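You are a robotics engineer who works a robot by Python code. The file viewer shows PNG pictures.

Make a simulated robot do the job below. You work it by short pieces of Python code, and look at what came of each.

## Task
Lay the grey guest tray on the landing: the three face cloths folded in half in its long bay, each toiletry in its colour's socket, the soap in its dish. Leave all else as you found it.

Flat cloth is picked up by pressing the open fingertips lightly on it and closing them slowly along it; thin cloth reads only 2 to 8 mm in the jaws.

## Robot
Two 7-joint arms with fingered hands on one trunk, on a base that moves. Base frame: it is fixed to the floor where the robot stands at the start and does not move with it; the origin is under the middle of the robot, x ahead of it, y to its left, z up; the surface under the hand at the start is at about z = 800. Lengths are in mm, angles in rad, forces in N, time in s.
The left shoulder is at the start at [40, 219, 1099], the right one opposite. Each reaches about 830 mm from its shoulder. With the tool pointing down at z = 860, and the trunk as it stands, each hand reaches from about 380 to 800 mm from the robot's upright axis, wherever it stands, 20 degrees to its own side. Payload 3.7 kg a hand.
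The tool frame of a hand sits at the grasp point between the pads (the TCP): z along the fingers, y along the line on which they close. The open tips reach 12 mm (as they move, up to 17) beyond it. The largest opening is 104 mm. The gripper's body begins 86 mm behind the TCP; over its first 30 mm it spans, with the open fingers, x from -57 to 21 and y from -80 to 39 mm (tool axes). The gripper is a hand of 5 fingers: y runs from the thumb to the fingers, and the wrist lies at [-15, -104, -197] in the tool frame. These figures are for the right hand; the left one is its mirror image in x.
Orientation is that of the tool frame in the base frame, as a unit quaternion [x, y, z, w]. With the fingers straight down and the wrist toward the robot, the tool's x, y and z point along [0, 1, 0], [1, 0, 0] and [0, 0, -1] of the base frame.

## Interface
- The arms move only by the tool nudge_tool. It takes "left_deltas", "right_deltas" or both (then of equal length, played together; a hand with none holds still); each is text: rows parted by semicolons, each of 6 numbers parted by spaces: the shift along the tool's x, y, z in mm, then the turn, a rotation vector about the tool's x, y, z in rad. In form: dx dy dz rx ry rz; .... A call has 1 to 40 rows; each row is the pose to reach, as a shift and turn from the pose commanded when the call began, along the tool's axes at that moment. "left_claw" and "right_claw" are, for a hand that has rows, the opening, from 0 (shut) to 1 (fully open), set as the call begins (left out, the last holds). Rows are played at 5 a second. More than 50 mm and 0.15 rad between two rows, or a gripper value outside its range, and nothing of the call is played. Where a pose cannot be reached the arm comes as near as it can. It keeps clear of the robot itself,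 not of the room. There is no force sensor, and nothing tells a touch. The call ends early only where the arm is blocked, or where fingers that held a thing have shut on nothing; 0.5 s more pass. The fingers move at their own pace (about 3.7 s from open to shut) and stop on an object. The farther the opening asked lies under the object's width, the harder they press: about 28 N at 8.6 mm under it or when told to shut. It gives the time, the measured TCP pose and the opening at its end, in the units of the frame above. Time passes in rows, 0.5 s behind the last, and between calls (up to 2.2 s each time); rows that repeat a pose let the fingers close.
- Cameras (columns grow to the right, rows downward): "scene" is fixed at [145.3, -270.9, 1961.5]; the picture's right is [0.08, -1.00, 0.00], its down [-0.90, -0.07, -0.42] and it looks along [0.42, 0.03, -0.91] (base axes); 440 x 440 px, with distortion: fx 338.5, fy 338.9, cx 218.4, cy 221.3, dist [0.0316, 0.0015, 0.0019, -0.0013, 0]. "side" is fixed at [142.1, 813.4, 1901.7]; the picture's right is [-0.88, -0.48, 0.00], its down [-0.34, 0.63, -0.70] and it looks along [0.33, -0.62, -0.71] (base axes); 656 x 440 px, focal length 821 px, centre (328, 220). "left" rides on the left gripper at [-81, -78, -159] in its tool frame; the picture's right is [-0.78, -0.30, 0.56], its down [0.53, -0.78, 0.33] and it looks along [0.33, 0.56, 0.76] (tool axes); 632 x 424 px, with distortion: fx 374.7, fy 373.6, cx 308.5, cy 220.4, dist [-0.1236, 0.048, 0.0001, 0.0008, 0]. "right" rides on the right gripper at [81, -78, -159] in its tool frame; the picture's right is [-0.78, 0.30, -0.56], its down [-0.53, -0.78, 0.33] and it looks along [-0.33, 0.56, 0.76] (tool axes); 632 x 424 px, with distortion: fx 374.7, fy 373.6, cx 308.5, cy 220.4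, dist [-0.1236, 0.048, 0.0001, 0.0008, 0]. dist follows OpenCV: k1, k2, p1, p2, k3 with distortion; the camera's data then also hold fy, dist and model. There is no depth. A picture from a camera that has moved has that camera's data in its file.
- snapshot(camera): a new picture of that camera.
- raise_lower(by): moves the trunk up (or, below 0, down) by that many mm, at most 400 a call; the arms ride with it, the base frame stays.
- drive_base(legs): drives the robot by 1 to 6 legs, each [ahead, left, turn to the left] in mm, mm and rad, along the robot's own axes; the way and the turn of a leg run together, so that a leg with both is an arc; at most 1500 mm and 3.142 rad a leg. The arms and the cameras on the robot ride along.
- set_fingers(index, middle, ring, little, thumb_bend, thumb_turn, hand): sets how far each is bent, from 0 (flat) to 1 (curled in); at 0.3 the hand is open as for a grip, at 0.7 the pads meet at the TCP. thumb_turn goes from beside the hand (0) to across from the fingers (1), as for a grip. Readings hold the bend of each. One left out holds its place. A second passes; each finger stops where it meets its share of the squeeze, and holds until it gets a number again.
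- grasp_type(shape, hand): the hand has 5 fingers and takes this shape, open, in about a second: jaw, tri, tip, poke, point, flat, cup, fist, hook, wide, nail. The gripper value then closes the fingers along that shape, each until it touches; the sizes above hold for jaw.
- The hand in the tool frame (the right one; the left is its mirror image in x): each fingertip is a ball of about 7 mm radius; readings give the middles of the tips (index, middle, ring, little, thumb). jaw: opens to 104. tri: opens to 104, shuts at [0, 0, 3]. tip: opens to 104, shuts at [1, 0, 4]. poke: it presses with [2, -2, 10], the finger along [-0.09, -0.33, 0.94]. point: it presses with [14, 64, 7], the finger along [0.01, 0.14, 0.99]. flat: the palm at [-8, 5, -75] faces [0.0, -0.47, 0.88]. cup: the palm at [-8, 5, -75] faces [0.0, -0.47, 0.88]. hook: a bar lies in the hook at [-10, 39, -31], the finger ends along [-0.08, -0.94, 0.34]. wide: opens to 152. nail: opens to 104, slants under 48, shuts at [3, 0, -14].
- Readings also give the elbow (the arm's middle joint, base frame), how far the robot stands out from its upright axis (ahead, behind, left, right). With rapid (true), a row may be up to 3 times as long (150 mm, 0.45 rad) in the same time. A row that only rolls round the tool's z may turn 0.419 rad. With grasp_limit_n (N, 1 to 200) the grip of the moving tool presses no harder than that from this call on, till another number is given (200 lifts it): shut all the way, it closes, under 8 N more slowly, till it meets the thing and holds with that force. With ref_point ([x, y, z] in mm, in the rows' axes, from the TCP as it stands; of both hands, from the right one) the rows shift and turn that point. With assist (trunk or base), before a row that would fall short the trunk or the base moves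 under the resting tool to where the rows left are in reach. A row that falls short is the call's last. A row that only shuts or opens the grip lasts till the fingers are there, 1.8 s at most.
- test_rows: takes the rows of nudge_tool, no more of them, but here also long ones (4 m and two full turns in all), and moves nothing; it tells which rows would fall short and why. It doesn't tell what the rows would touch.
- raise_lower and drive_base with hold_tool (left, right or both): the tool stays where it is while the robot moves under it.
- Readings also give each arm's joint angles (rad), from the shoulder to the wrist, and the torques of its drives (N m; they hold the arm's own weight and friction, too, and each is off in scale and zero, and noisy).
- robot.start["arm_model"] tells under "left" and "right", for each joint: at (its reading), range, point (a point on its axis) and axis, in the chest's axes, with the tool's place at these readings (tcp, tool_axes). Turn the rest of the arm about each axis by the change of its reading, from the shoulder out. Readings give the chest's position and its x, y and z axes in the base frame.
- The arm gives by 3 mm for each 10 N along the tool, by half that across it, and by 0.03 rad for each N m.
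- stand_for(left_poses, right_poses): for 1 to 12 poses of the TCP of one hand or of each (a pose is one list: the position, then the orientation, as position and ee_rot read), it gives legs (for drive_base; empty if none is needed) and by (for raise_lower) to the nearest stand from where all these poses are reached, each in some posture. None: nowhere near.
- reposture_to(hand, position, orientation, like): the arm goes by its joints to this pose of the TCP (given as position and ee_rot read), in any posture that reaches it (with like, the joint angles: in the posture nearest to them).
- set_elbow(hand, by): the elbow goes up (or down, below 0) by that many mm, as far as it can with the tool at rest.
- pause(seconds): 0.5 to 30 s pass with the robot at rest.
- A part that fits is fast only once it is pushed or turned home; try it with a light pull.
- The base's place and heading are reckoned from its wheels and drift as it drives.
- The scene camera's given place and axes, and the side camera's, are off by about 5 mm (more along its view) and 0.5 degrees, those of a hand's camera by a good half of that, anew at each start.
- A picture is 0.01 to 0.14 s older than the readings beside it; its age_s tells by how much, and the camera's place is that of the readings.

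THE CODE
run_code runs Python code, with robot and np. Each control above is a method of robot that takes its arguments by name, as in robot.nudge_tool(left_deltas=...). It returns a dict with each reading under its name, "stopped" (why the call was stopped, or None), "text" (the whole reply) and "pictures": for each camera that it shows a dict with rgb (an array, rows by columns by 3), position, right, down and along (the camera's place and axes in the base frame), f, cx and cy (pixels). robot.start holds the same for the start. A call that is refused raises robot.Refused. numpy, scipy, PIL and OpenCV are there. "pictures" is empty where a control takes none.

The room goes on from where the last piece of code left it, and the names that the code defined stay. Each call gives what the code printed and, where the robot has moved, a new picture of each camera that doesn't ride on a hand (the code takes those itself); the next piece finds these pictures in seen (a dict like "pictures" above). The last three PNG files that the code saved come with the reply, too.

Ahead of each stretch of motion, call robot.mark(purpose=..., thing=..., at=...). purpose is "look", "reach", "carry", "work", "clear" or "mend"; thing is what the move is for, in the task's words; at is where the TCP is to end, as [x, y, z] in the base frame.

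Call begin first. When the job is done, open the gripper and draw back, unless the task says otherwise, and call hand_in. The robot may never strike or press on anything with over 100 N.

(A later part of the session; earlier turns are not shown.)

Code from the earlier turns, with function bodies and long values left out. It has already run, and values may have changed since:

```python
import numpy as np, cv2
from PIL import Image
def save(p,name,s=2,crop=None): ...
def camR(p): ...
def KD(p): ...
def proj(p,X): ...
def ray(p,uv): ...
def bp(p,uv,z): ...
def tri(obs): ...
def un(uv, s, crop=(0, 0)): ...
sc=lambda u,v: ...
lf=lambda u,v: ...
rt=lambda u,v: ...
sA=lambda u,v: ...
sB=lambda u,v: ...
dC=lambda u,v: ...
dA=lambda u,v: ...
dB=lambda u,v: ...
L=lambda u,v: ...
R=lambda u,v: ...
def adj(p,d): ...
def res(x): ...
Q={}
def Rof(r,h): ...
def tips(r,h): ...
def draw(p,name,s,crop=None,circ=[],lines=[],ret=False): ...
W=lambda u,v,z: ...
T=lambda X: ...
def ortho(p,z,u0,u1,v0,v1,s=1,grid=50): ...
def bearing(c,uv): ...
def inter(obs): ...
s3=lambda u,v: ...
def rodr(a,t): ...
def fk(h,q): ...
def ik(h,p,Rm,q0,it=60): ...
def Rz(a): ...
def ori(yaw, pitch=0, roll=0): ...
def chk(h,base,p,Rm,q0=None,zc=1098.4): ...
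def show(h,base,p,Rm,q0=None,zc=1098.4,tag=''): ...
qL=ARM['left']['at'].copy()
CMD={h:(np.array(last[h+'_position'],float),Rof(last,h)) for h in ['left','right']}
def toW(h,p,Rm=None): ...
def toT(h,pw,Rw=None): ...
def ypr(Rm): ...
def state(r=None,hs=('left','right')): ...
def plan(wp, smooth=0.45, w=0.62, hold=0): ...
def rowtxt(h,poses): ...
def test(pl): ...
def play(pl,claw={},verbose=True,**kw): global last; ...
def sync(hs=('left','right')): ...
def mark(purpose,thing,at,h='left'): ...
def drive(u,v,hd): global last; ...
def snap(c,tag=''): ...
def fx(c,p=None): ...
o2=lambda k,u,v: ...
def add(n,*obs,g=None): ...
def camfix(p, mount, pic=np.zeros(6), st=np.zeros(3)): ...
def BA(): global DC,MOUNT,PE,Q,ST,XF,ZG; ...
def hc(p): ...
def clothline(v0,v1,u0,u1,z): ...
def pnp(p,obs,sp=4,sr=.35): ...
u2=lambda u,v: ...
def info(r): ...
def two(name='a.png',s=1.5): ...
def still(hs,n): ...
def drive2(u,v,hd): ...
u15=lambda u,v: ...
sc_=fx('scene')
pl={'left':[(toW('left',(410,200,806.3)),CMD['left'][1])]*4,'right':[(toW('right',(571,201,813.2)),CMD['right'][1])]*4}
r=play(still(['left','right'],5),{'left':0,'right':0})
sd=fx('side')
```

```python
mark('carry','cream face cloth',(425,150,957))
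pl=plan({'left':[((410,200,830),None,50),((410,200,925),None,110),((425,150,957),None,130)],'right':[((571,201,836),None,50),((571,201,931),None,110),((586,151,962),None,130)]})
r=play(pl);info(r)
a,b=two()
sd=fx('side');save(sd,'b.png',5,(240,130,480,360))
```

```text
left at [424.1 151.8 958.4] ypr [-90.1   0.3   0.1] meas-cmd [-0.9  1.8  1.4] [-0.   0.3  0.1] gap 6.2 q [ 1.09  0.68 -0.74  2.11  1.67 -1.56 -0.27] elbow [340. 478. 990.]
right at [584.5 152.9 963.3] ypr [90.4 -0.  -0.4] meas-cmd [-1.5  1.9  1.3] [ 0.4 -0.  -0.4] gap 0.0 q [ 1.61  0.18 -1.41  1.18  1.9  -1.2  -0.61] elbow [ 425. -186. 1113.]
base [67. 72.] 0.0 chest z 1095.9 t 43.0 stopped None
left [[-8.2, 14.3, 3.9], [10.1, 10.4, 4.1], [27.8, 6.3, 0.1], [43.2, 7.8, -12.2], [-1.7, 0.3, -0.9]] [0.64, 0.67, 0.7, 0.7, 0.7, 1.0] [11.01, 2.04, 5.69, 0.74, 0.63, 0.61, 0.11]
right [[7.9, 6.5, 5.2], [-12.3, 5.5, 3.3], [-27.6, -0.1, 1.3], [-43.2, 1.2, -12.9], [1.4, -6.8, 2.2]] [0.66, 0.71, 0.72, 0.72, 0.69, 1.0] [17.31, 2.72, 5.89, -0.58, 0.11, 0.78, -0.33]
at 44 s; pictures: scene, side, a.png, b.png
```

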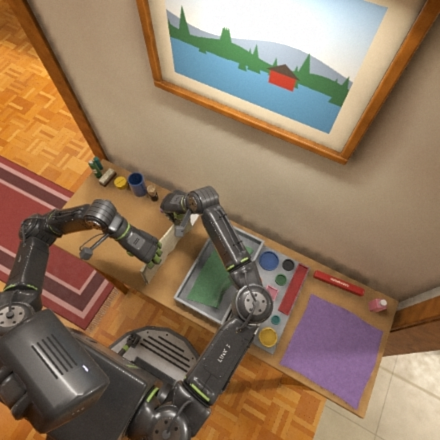

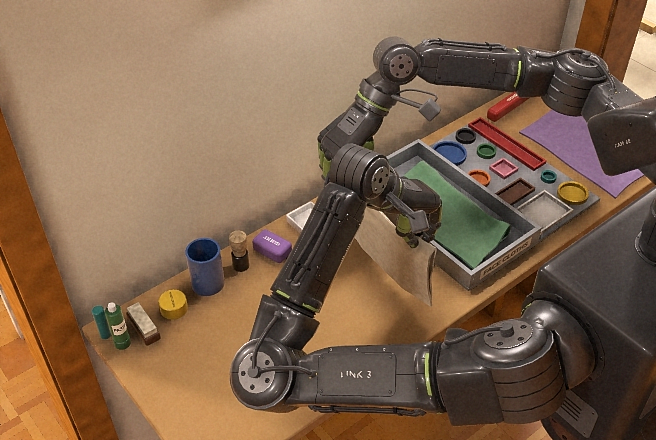

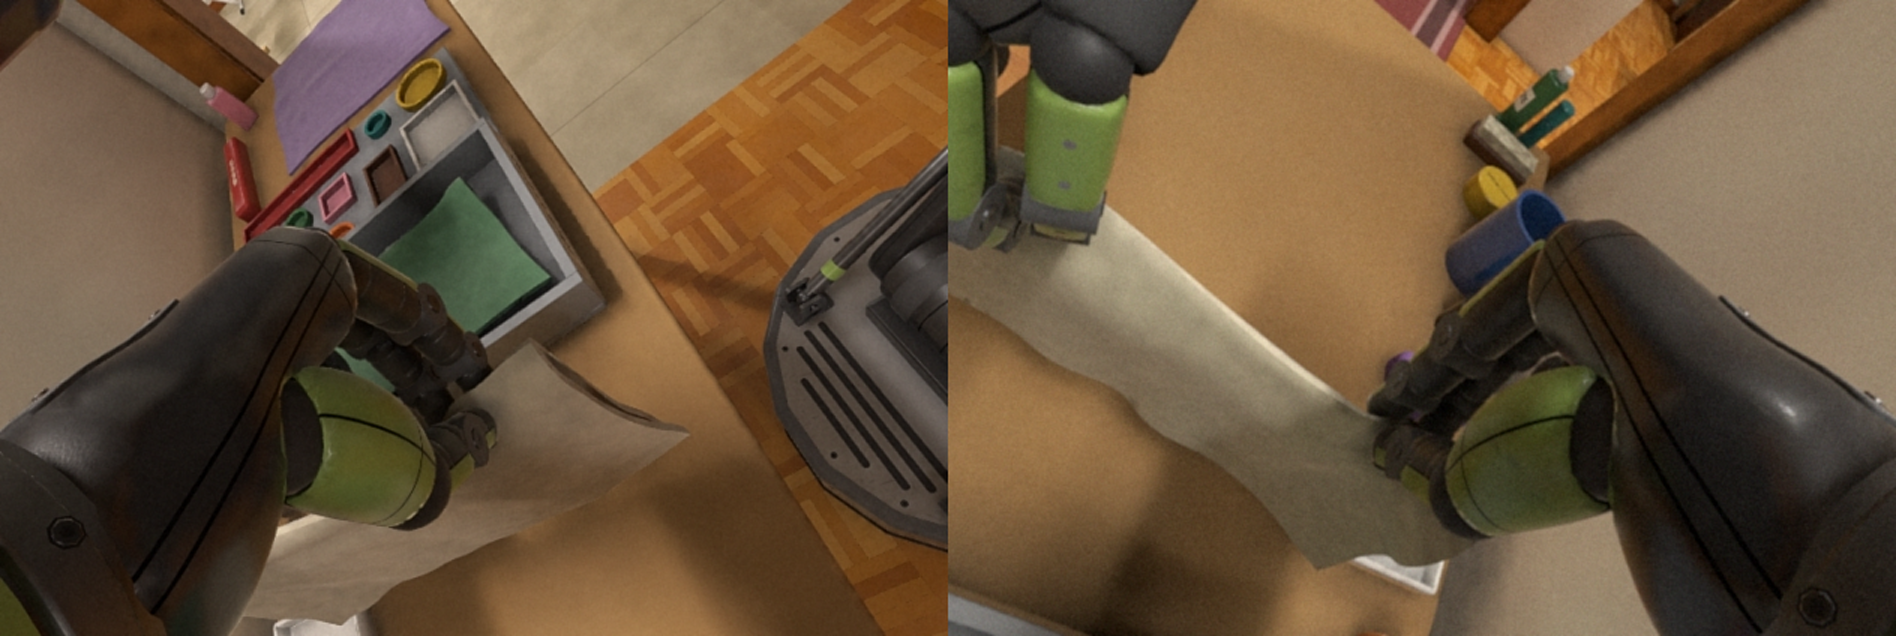

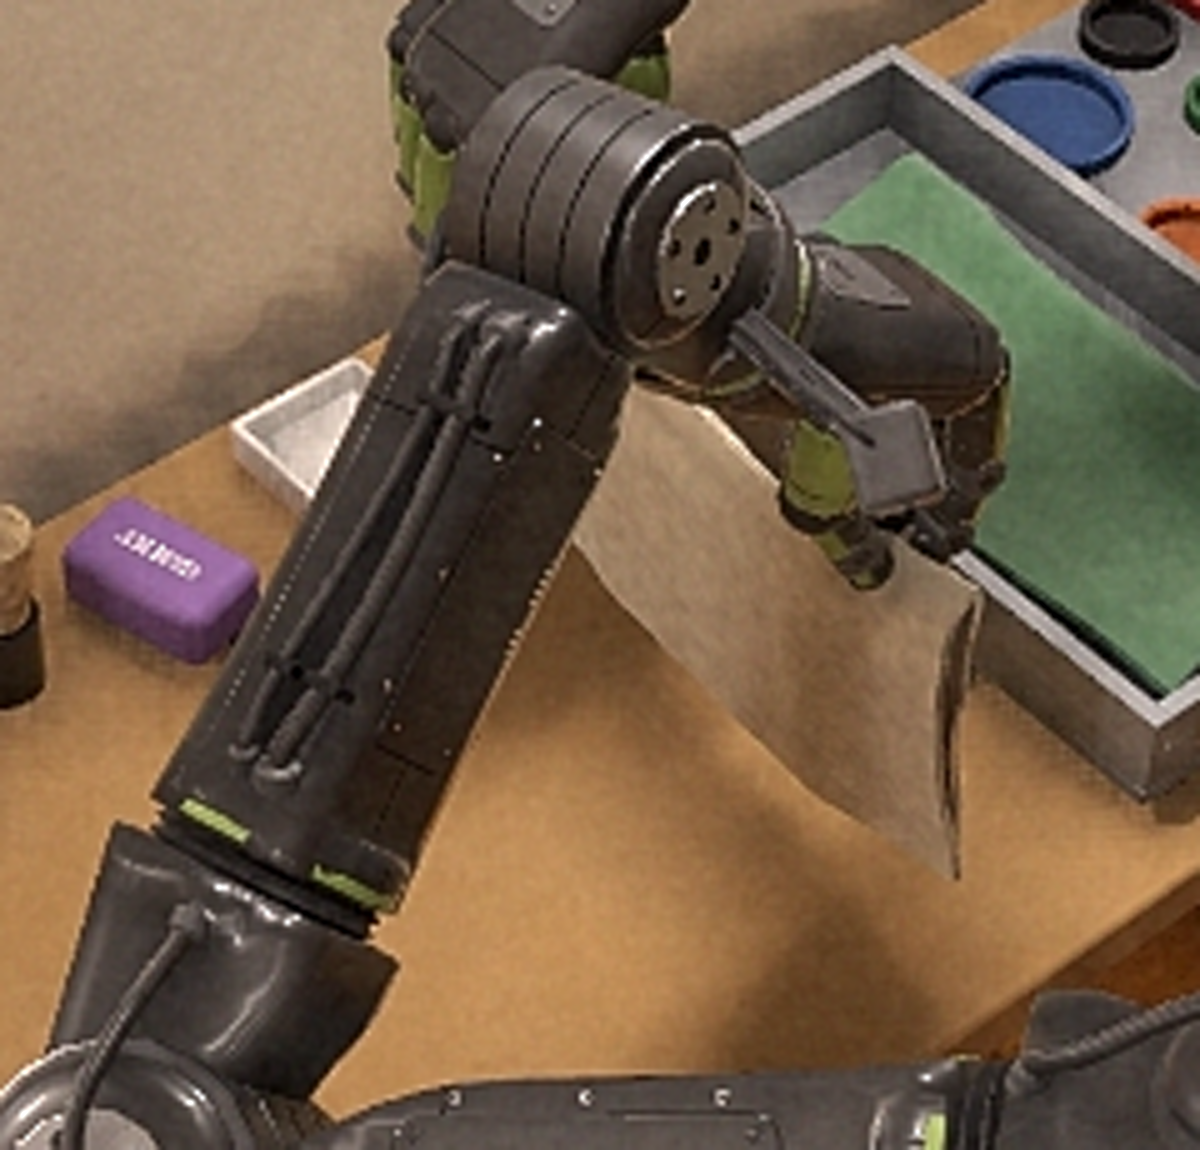

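```python
X,e=tri([(sd,un((956,879),5,(240,130))),(hc(a),un((689,433),1.5))]);print('near corner',T(X),e)
X,e=tri([(sd,un((982,590),5,(240,130))),(hc(a),un((531,340),1.5))]);print('near top',T(X),e)
def pair(pts,dR=(161,1,5)): return {'left':[(p,None,s) for p,s in pts],'right':[(np.array(p)+dR,None,s) for p,s in pts]}
pl=plan(pair([((440,70,972),170),((458,-60,972),200),((458,-150,960),140),((458,-135,935),90),((458,-65,893),110),((458,-10,860),80),((458,8,848),50),((458,4,838),35)]))
test(pl);
```

```text
near corner [370.6  152.85 854.  ] [array([-1.9,  0.1]), array([ 0.7, -4.4])]
near top [389.9  132.65 962.17] [array([-0.3,  0.2]), array([-0.3, -1.1])]
25 rows: every row is in reach
left fingertips at the last pose, as now bent (base frame): [[411.0, -182.0, 835.0], [429.0, -186.0, 835.0], [447.0, -190.0, 839.0], [460.0, -196.0, 852.0], [423.0, -172.0, 840.0]]
right fingertips at the last pose, as now bent (base frame): [[569.0, -225.0, 839.0], [587.0, -233.0, 841.0], [599.0, -243.0, 843.0], [614.0, -249.0, 857.0], [571.0, -239.0, 842.0]]
at 45 s; pictures: scene, side
```

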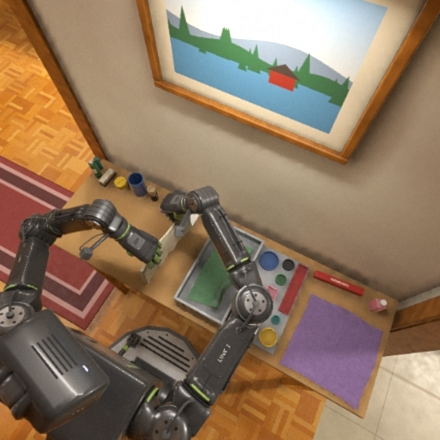

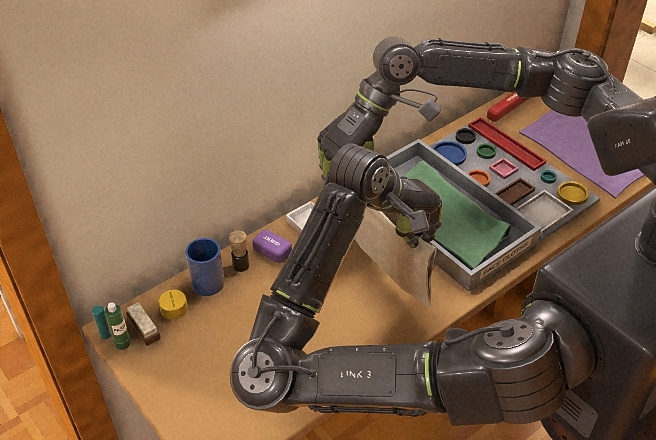

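```python
mark('carry','cream face cloth',(458,4,838))
r=play(pl);info(r)
a,b=two()
sd=fx('side');sc_=fx('scene')
save(sd,'b.png',5,(330,100,590,310));save(sc_,'c.png',7,(160,200,300,350))
```

```text
left at [457.7   4.8 839.7] ypr [-90.    0.2   0.3] meas-cmd [-0.3  0.8  1.7] [0.1 0.2 0.3] gap 6.2 q [ 1.23  0.38 -1.34  1.82  1.41 -1.1  -0.22] elbow [393. 390. 996.]
right at [619.8   6.2 843.8] ypr [90.3  0.2 -0.2] meas-cmd [0.8 1.2 0.8] [ 0.3  0.2 -0.2] gap 0.0 q [ 1.38  0.47 -1.4   1.2   1.9  -1.18 -0.97] elbow [ 397. -274. 1043.]
base [67. 72.] 0.0 chest z 1093.5 t 50.7 stopped None
left [[-8.2, 14.3, 3.9], [10.1, 10.4, 4.1], [27.8, 6.3, 0.1], [43.2, 7.8, -12.2], [-1.7, 0.3, -0.9]] [0.64, 0.67, 0.7, 0.7, 0.7, 1.0] [12.92, -0.12, 7.0, 1.63, 0.36, 0.59, 0.12]
right [[7.9, 6.5, 5.2], [-12.3, 5.5, 3.3], [-27.6, -0.1, 1.3], [-43.2, 1.2, -12.9], [1.4, -6.8, 2.2]] [0.66, 0.71, 0.72, 0.72, 0.69, 1.0] [16.71, 2.63, 6.13, 0.74, 0.51, 0.49, -0.37]
at 51 s; pictures: scene, side, a.png, b.png, c.png
```

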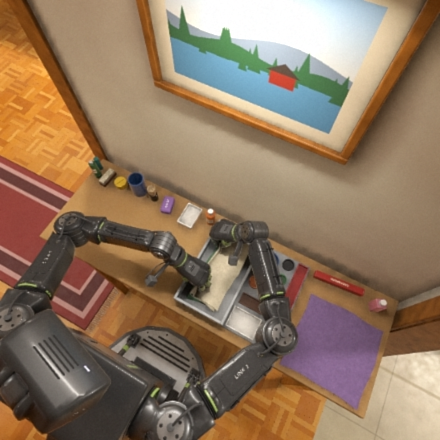

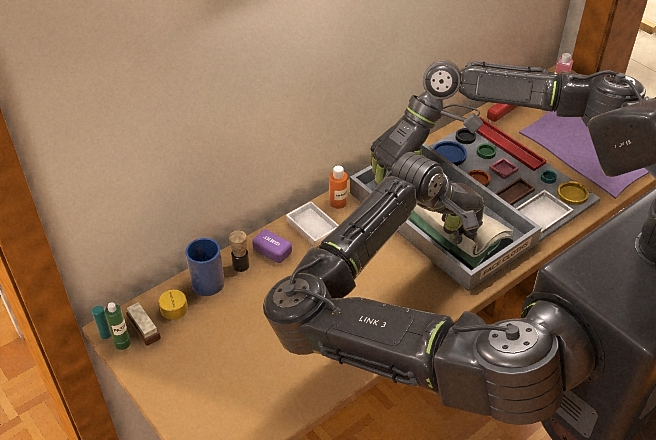

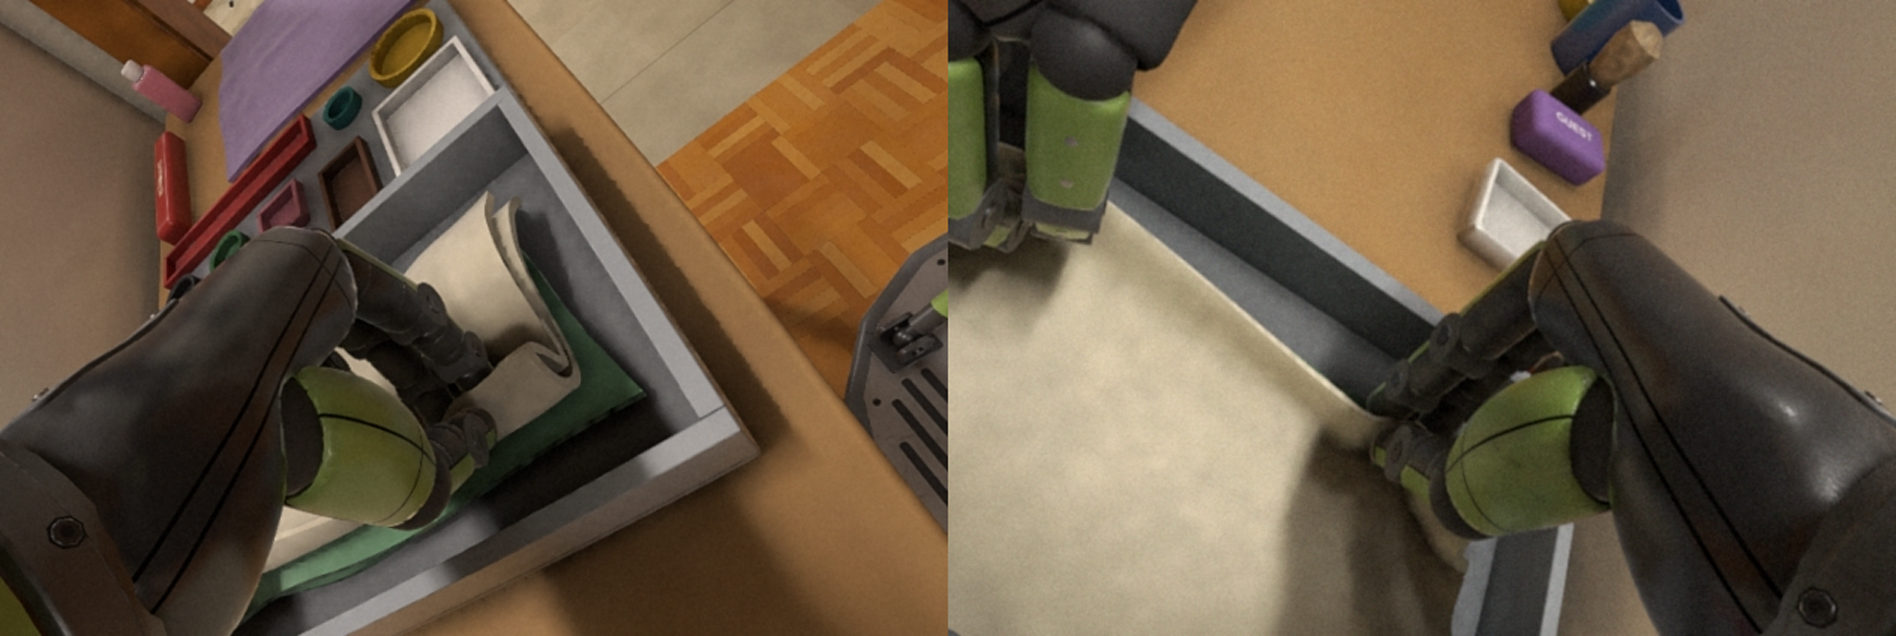

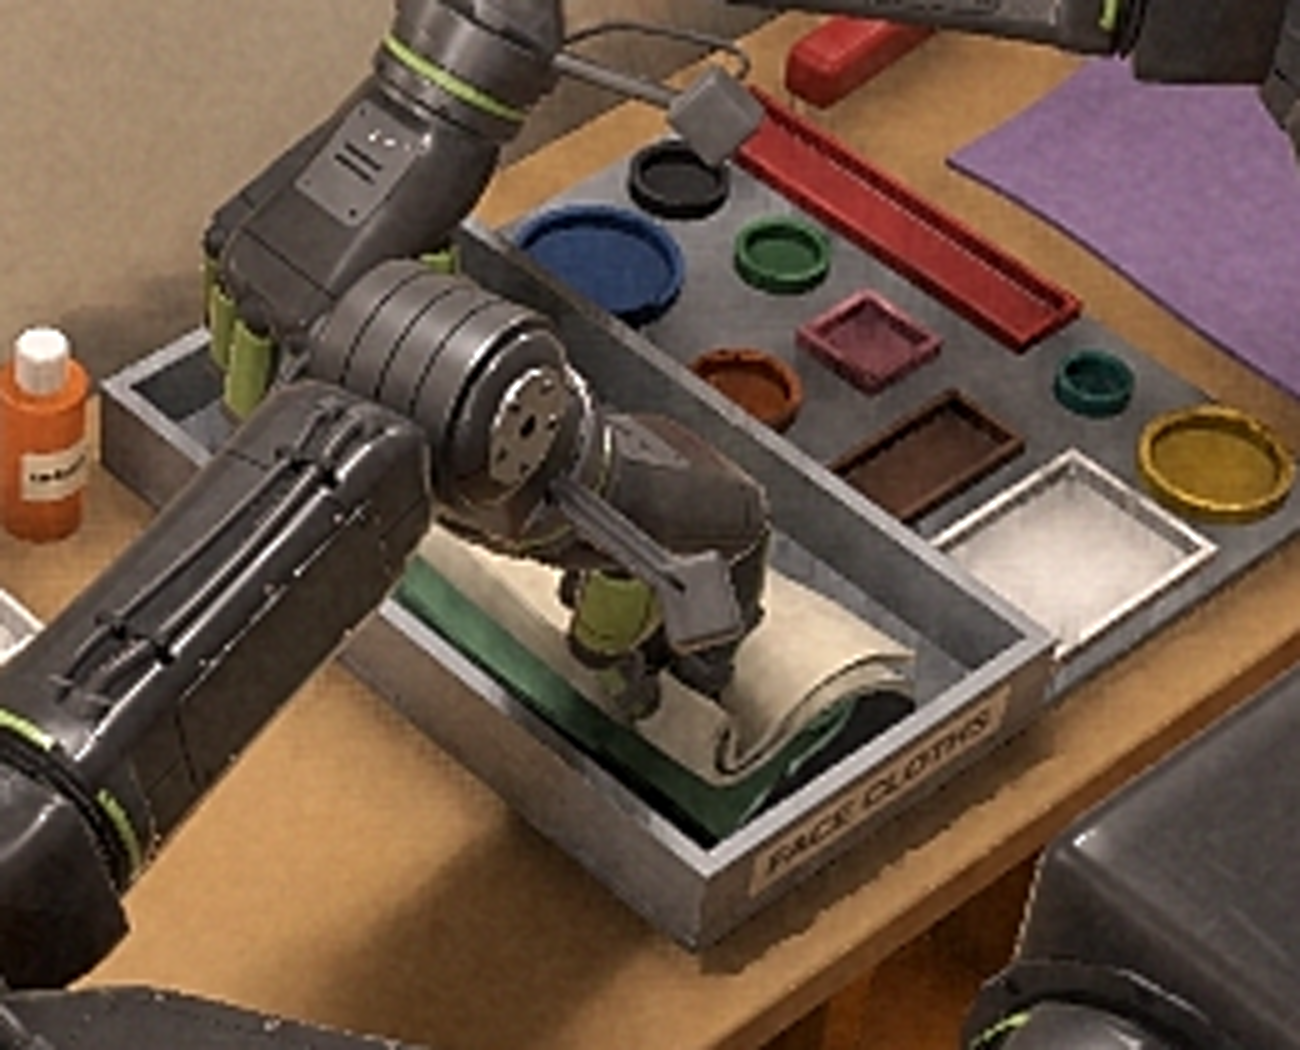

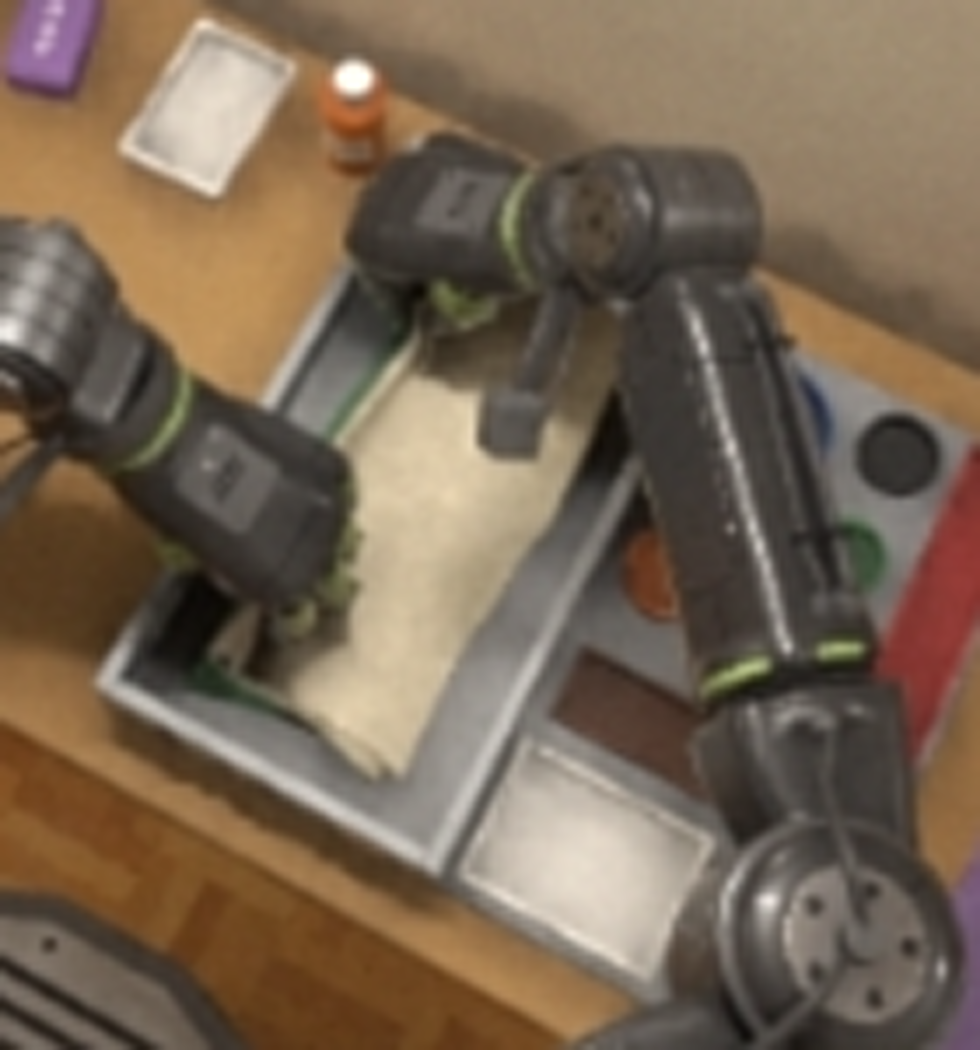

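```python
save(sd,'a.png',12,(450,205,530,280)); save(a,'b.png',5,(260,100,460,340))
ql,dl=pnp(a,[('bNL',un((724,407),1.5)),('bNR',un((505,86),1.5)),('syellow',un((403,45),1.5)),('swNR',un((458,34),1.5))],sp=6,sr=.6)
Image.fromarray(np.hstack([ortho(ql,820,370,520,-160,60,3),ortho(sd,820,370,520,-160,60,3)])).save('c.png')
```

```text
true - told (table axes) [-3.   8.5  9.5] [ 0.06 -0.04 -1.01] res [-0.1  0.2  0.3 -0.9  0.4 -0.3 -0.9  1.2] sd [0.3 0.8 2.5]
at 51 s; pictures: a.png, b.png, c.png
```

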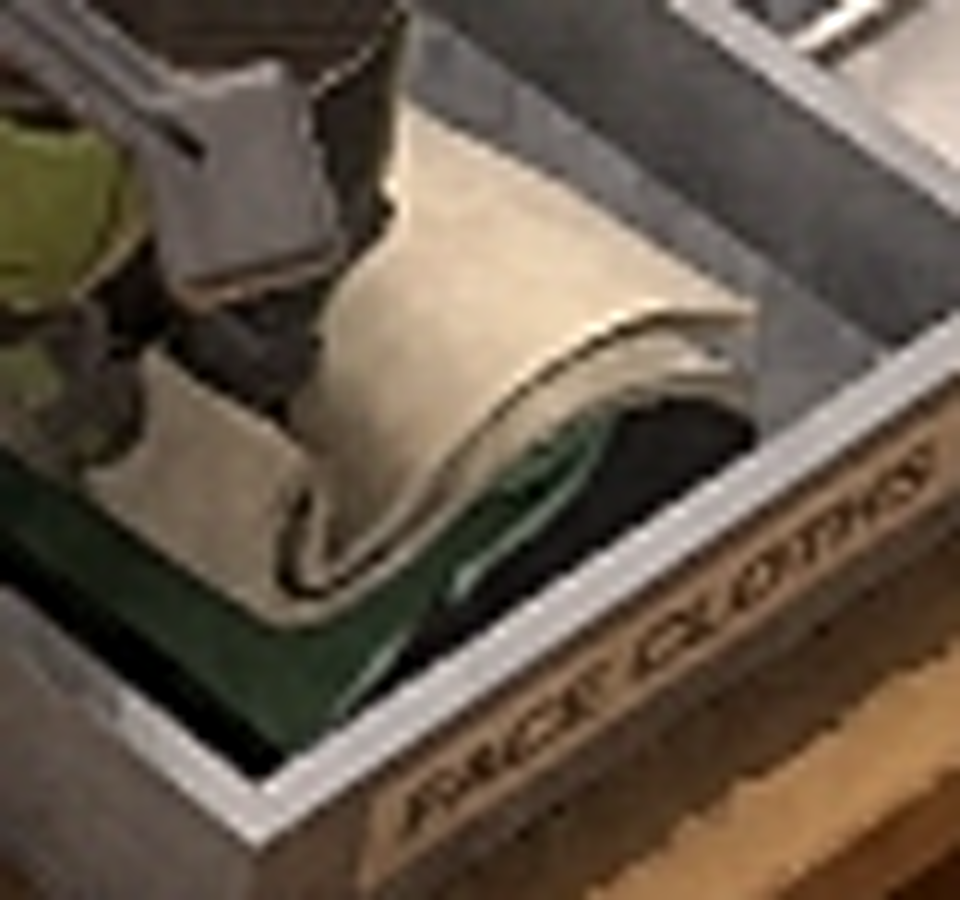

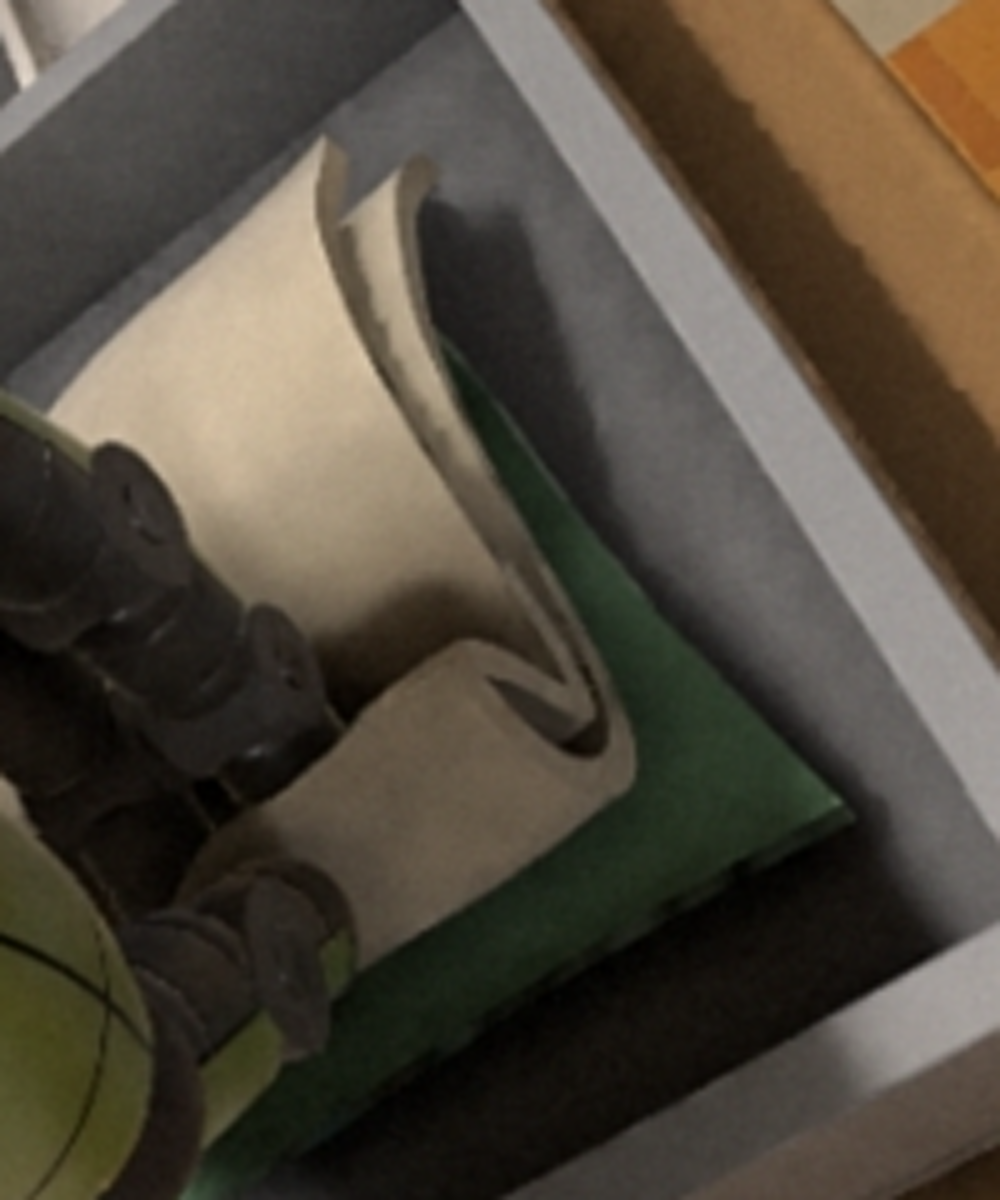

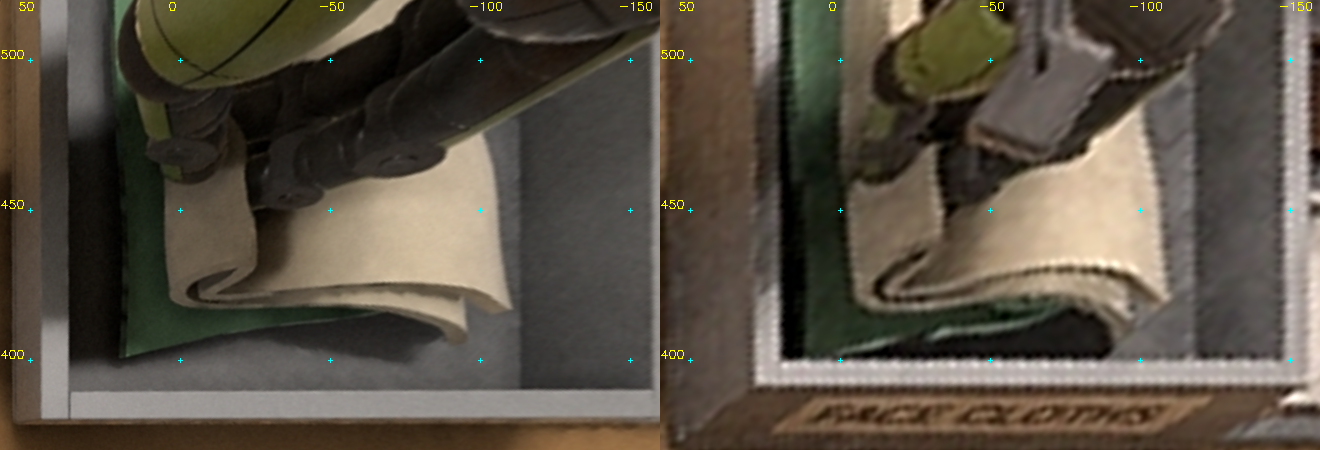

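```python
def curve(pts,s,crop,n=200):
    pts=np.array([un(p,s,crop) for p in pts]);d=np.r_[0,np.cumsum(np.linalg.norm(np.diff(pts,axis=0),axis=1))];t=np.linspace(0,d[-1],n)
    return np.stack([np.interp(t,d,pts[:,0]),np.interp(t,d,pts[:,1])],1)
cs=curve([(755,318),(670,313),(600,340),(520,395),(450,470),(400,530),(350,570)],12,(450,205))
for uv in [(325,138),(318,230),(345,320),(390,400),(450,490),(510,580)]:
    best=min((( np.linalg.norm(np.array(tri([(ql,un(uv,5,(260,100))),(sd,c)])[1])),i) for i,c in enumerate(cs[::3])))
    print(uv,best,T(tri([(ql,un(uv,5,(260,100))),(sd,cs[::3][best[1]])])[0]))
for uv in [(615,405),(600,450),(570,500),(460,590)]: print([T(bp(sd,un(uv,12,(450,205)),z)).round() for z in (810,820,830)])
for uv in [(440,335),(540,480),(660,615),(840,800)]: print([T(bp(ql,un(uv,5,(260,100)),z)).round() for z in (810,820,830)])
Image.fromarray(ortho(sc_,825,360,720,-160,60,3)).save('a.png')
```

```text
(325, 138) (np.float64(0.48989794855663565), 0) [ 415.31 -102.91  826.06]
(318, 230) (np.float64(0.0), 15) [420.4  -81.94 833.98]
(345, 320) (np.float64(0.1), 27) [423.11 -67.87 832.04]
(390, 400) (np.float64(0.24494897427831783), 38) [423.23 -54.66 829.44]
(450, 490) (np.float64(0.1), 50) [423.53 -43.18 822.14]
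(510, 580) (np.float64(0.1), 62) [423.43 -30.77 816.3 ]
[array([425., -86., 810.]), array([419., -78., 820.]), array([414., -69., 830.])]
[array([420., -77., 810.]), array([414., -69., 820.]), array([409., -61., 830.])]
[array([416., -66., 810.]), array([410., -58., 820.]), array([405., -50., 830.])]
[array([413., -39., 810.]), array([408., -32., 820.]), array([402., -24., 830.])]
[array([418., -75., 810.]), array([416., -66., 820.]), array([414., -58., 830.])]
[array([415., -45., 810.]), array([413., -38., 820.]), array([411., -31., 830.])]
[array([410., -19., 810.]), array([408., -13., 820.]), array([407.,  -7., 830.])]
[array([403.,  14., 810.]), array([401.,  18., 820.]), array([400.,  22., 830.])]
at 51 s; pictures: a.png
```

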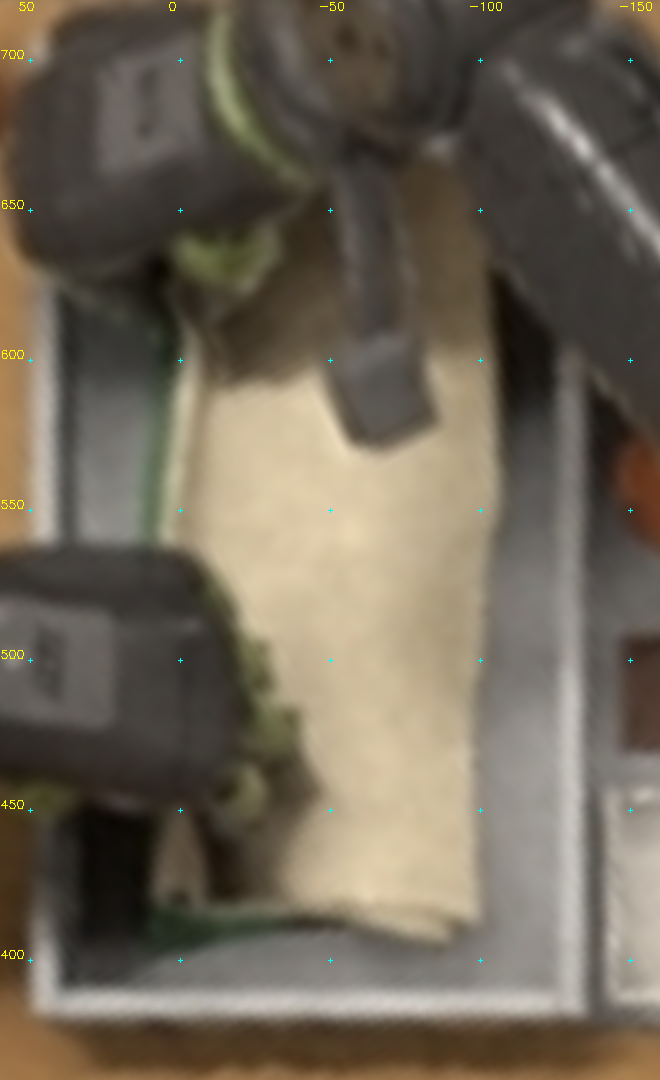

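```python
mark('clear','cream face cloth',(458,15,905))
r=play(plan(pair([((458,15,849),35)],dR=(161,4,7)),smooth=.2),verbose=False)
r=play(still(['left','right'],1),{'left':.25,'right':.25},verbose=False)
r=play(plan(pair([((458,19,870),60),((440,10,915),140)],dR=(161,4,7))),{'left':.43,'right':.43});info(r)
a,b=two()
sd=fx('side');sc_=fx('scene')
save(sd,'b.png',5,(330,100,590,310));save(sc_,'c.png',7,(160,200,300,350))
```

```text
left at [439.2  10.8 916.2] ypr [-90.    0.2   0.3] meas-cmd [-0.8  0.8  1.2] [0.1 0.2 0.3] gap 45.9 q [ 1.35  0.39 -1.25  1.92  1.51 -1.21 -0.11] elbow [ 402.  394. 1034.]
right at [602.   15.5 923. ] ypr [90.4  0.1 -0.3] meas-cmd [1.  1.5 1. ] [ 0.4  0.1 -0.3] gap 42.8 q [ 1.52  0.5  -1.38  1.31  1.94 -1.25 -0.82] elbow [ 397. -283. 1082.]
base [67. 72.] 0.0 chest z 1093.3 t 54.8 stopped None
left [[-5.6, 28.1, 4.3], [10.8, 29.4, 4.5], [28.5, 30.1, 0.8], [43.3, 32.0, -11.8], [0.0, -31.6, 2.9]] [0.53, 0.53, 0.53, 0.52, 0.52, 1.0] [12.68, 0.06, 7.16, -0.13, 0.06, 0.78, 0.02]
right [[6.2, 29.2, 4.1], [-10.2, 29.2, 4.2], [-26.8, 29.1, -0.9], [-43.2, 30.4, -11.5], [0.1, -30.2, 3.3]] [0.53, 0.53, 0.53, 0.53, 0.54, 1.0] [16.1, 1.79, 6.04, 0.65, 0.83, 0.33, -0.2]
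at 55 s; pictures: scene, side, a.png, b.png, c.png
```

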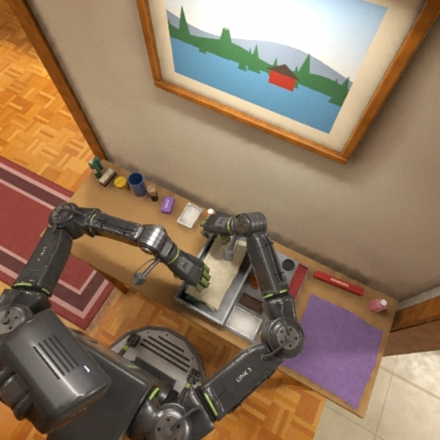

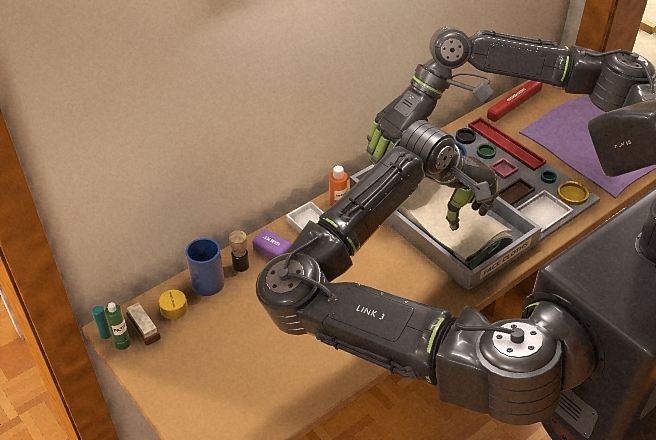

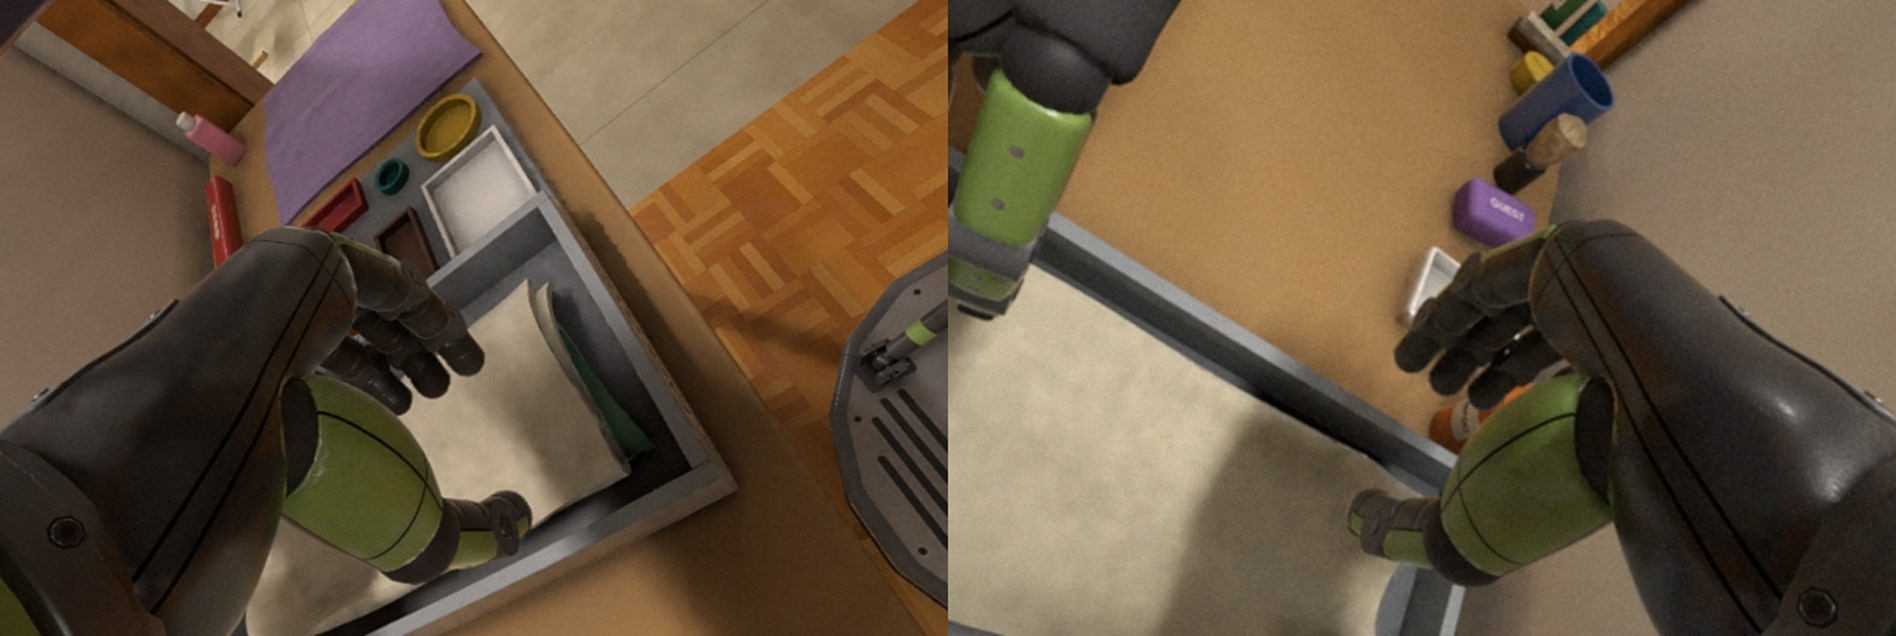

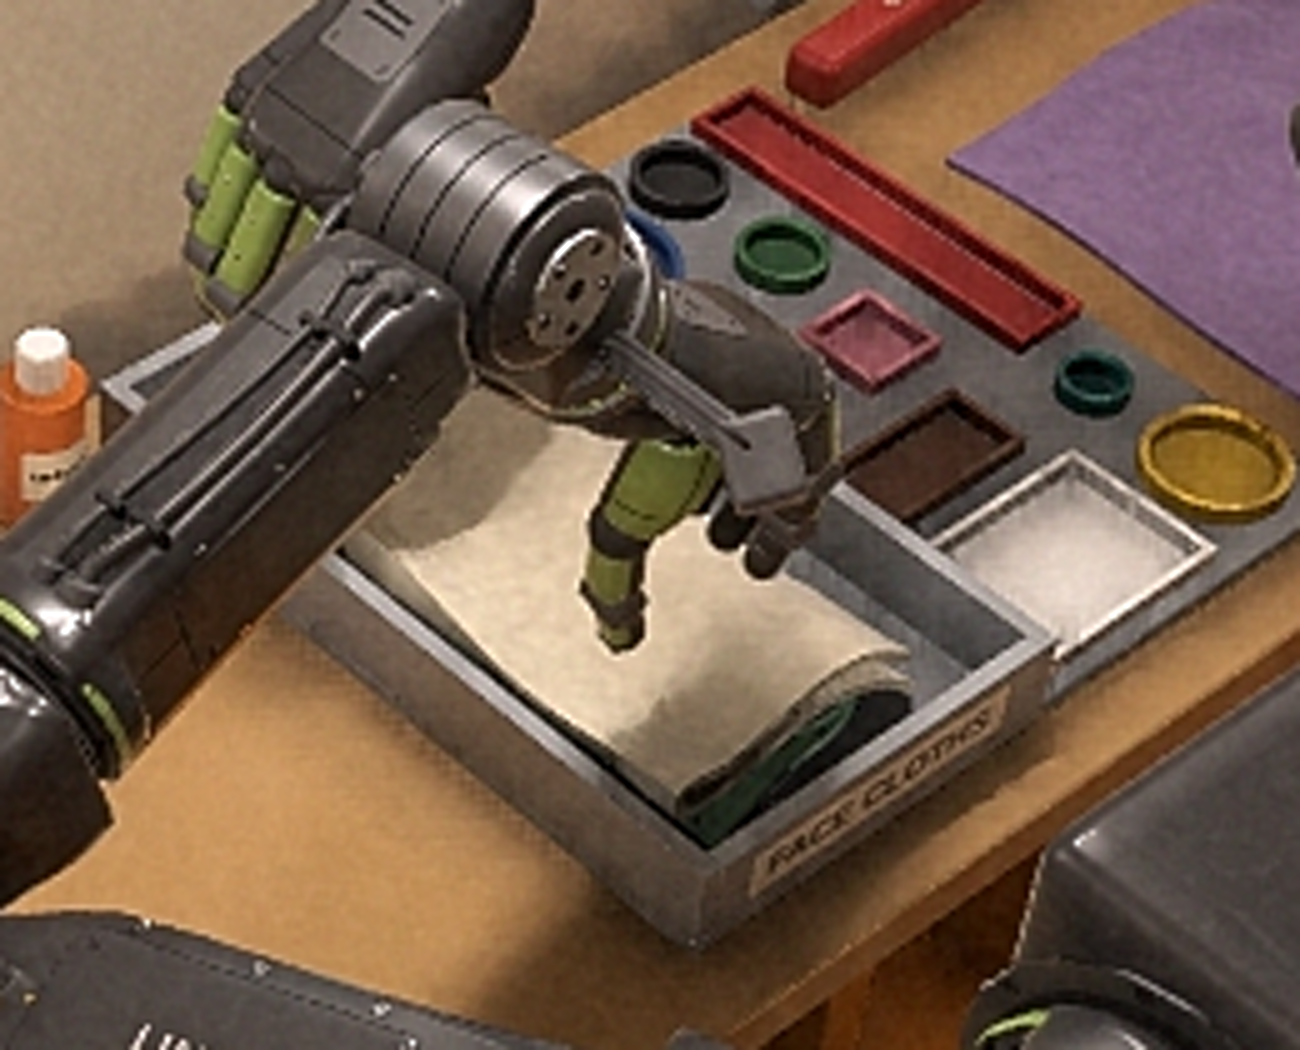

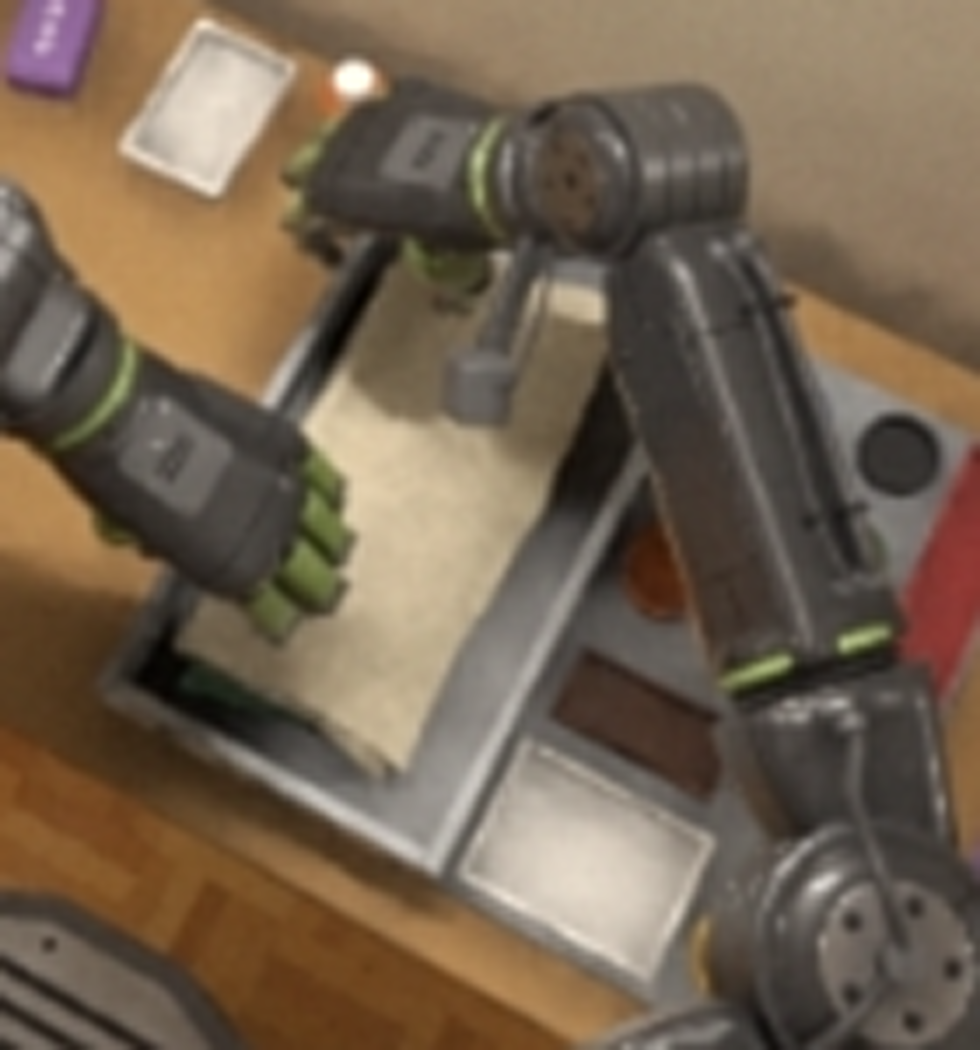

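```python
for base in [(90,-190,0),(110,-200,0),(110,-220,0)]:
    print(base)
    show('left',base,(408,-477,810),ori(-90),qL);show('left',base,(408,-477,950),ori(-90),qL);show('right',base,(570,-477,815),ori(90),qL)
    show('left',base,(458,12,850),ori(-90),qL);show('right',base,(619,17,857),ori(90),qL);show('right',base,(619,17,925),ori(90),qL)
    show('right',base,(680,-555,870),ori(-20),qL);show('right',base,(695,-420,815),ori(0),qL);show('right',base,(604,-293,825),ori(90),qL)
Image.fromarray(np.hstack([ortho(sc_,802.5,330,760,-650,-310,2),ortho(Q['side'],802.5,330,760,-650,-310,2)])).save('a.png')
```

```text
(90, -190, 0)
 left (408, -477, 810) err 0 0.00 q [ 1.12 -0.3  -1.42  1.33  1.09 -1.08 -0.02] elbow [400. -82. 973.] wrist [ 423. -373. 1007.]
 left (408, -477, 950) err 0 0.00 q [ 1.5  -0.31 -1.35  1.36  1.4  -1.15  0.09] elbow [ 427.  -86. 1085.] wrist [ 423. -373. 1147.]
 right (570, -477, 815) err 0 0.00 q [ 0.91  0.92 -0.82  1.39  1.77 -1.49 -1.25] elbow [ 301. -652.  985.] wrist [ 585. -581. 1012.]
 left (458, 12, 850) err 0 0.00 q [ 0.76  1.08 -0.75  2.03  1.74 -1.33 -0.81] elbow [253. 302. 991.] wrist [ 473.  116. 1047.]
 right (619, 17, 857) err 0 0.00 q [ 1.36 -0.33 -1.15  0.54  1.51 -1.18 -0.84] elbow [ 420. -288. 1045.] wrist [ 634.  -87. 1054.]
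 right (619, 17, 925) err 0 0.00 q [ 1.48 -0.33 -1.12  0.56  1.56 -1.26 -0.77] elbow [ 425. -289. 1081.] wrist [ 634.  -87. 1122.]
 right (680, -555, 870) err 0 0.00 q [ 1.    0.89 -0.82  1.55  0.74 -1.38  0.81] elbow [ 315. -647.  998.] wrist [ 577. -533. 1067.]
 right (695, -420, 815) err 0 0.00 q [ 0.97  0.68 -0.92  1.53  0.7  -1.25  0.67] elbow [ 350. -595.  963.] wrist [ 591. -435. 1012.]
 right (604, -293, 825) err 0 0.00 q [ 1.06  0.55 -0.98  1.39  1.59 -1.37 -0.91] elbow [ 380. -561.  973.] wrist [ 619. -397. 1022.]
(110, -200, 0)
 left (408, -477, 810) err 0 0.00 q [ 1.1  -0.26 -1.44  1.44  1.04 -1.1   0.06] elbow [421. -82. 965.] wrist [ 423. -373. 1007.]
 left (408, -477, 950) err 0 0.00 q [ 1.47 -0.29 -1.32  1.47  1.34 -1.2   0.17] elbow [ 448.  -90. 1074.] wrist [ 423. -373. 1147.]
 right (570, -477, 815) err 0 0.00 q [ 0.86  0.96 -0.8   1.51  1.78 -1.45 -1.2 ] elbow [ 307. -671.  984.] wrist [ 585. -581. 1012.]
 left (458, 12, 850) err 0 0.00 q [ 0.69  1.15 -0.71  2.09  1.77 -1.3  -0.82] elbow [ 252.  304. 1000.] wrist [ 473.  116. 1047.]
 right (619, 17, 857) err 0 0.00 q [ 1.32 -0.3  -1.18  0.69  1.47 -1.17 -0.72] elbow [ 442. -308. 1035.] wrist [ 634.  -87. 1054.]
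 right (619, 17, 925) err 0 0.00 q [ 1.45 -0.3  -1.14  0.7   1.52 -1.25 -0.66] elbow [ 448. -308. 1072.] wrist [ 634.  -87. 1122.]
 right (680, -555, 870) err 0 0.00 q [ 0.98  0.94 -0.83  1.66  0.75 -1.41  0.87] elbow [ 324. -666.  998.] wrist [ 577. -533. 1067.]
 right (695, -420, 815) err 0 0.00 q [ 0.94  0.7  -0.93  1.63  0.68 -1.29  0.74] elbow [ 362. -612.  961.] wrist [ 591. -435. 1012.]
 right (604, -293, 825) err 0 0.00 q [ 1.04  0.57 -0.98  1.49  1.57 -1.35 -0.84] elbow [ 394. -577.  969.] wrist [ 619. -397. 1022.]
(110, -220, 0)
 left (408, -477, 810) err 0 0.00 q [ 1.08 -0.2  -1.42  1.52  1.03 -1.13  0.07] elbow [424. -83. 959.] wrist [ 423. -373. 1007.]
 left (408, -477, 950) err 0 0.00 q [ 1.45 -0.23 -1.31  1.55  1.33 -1.22  0.18] elbow [ 454.  -92. 1067.] wrist [ 423. -373. 1147.]
 right (570, -477, 815) err 0 0.00 q [ 0.87  0.93 -0.82  1.54  1.76 -1.43 -1.14] elbow [ 313. -686.  980.] wrist [ 585. -581. 1012.]
 left (458, 12, 850) err 0 0.00 q [ 0.65  1.2  -0.67  2.07  1.81 -1.3  -0.89] elbow [ 240.  290. 1008.] wrist [ 473.  116. 1047.]
 right (619, 17, 857) err 3 0.01 q [ 1.48 -0.34 -1.57  0.59  1.93 -1.01 -0.77] elbow [ 442. -314. 1072.] wrist [ 631.  -90. 1054.]
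 right (619, 17, 925) err 2 0.00 q [ 1.62 -0.34 -1.57  0.6   2.02 -1.08 -0.73] elbow [ 443. -314. 1113.] wrist [ 632.  -90. 1122.]
 right (680, -555, 870) err 0 0.00 q [ 0.99  0.91 -0.86  1.68  0.73 -1.44  0.92] elbow [ 332. -679.  997.] wrist [ 577. -533. 1067.]
 right (695, -420, 815) err 0 0.00 q [ 0.96  0.66 -0.95  1.63  0.66 -1.31  0.78] elbow [ 370. -621.  959.] wrist [ 591. -435. 1012.]
 right (604, -293, 825) err 0 0.00 q [ 1.05  0.53 -1.    1.49  1.55 -1.33 -0.8 ] elbow [ 400. -585.  968.] wrist [ 619. -397. 1022.]
at 55 s; pictures: a.png
```

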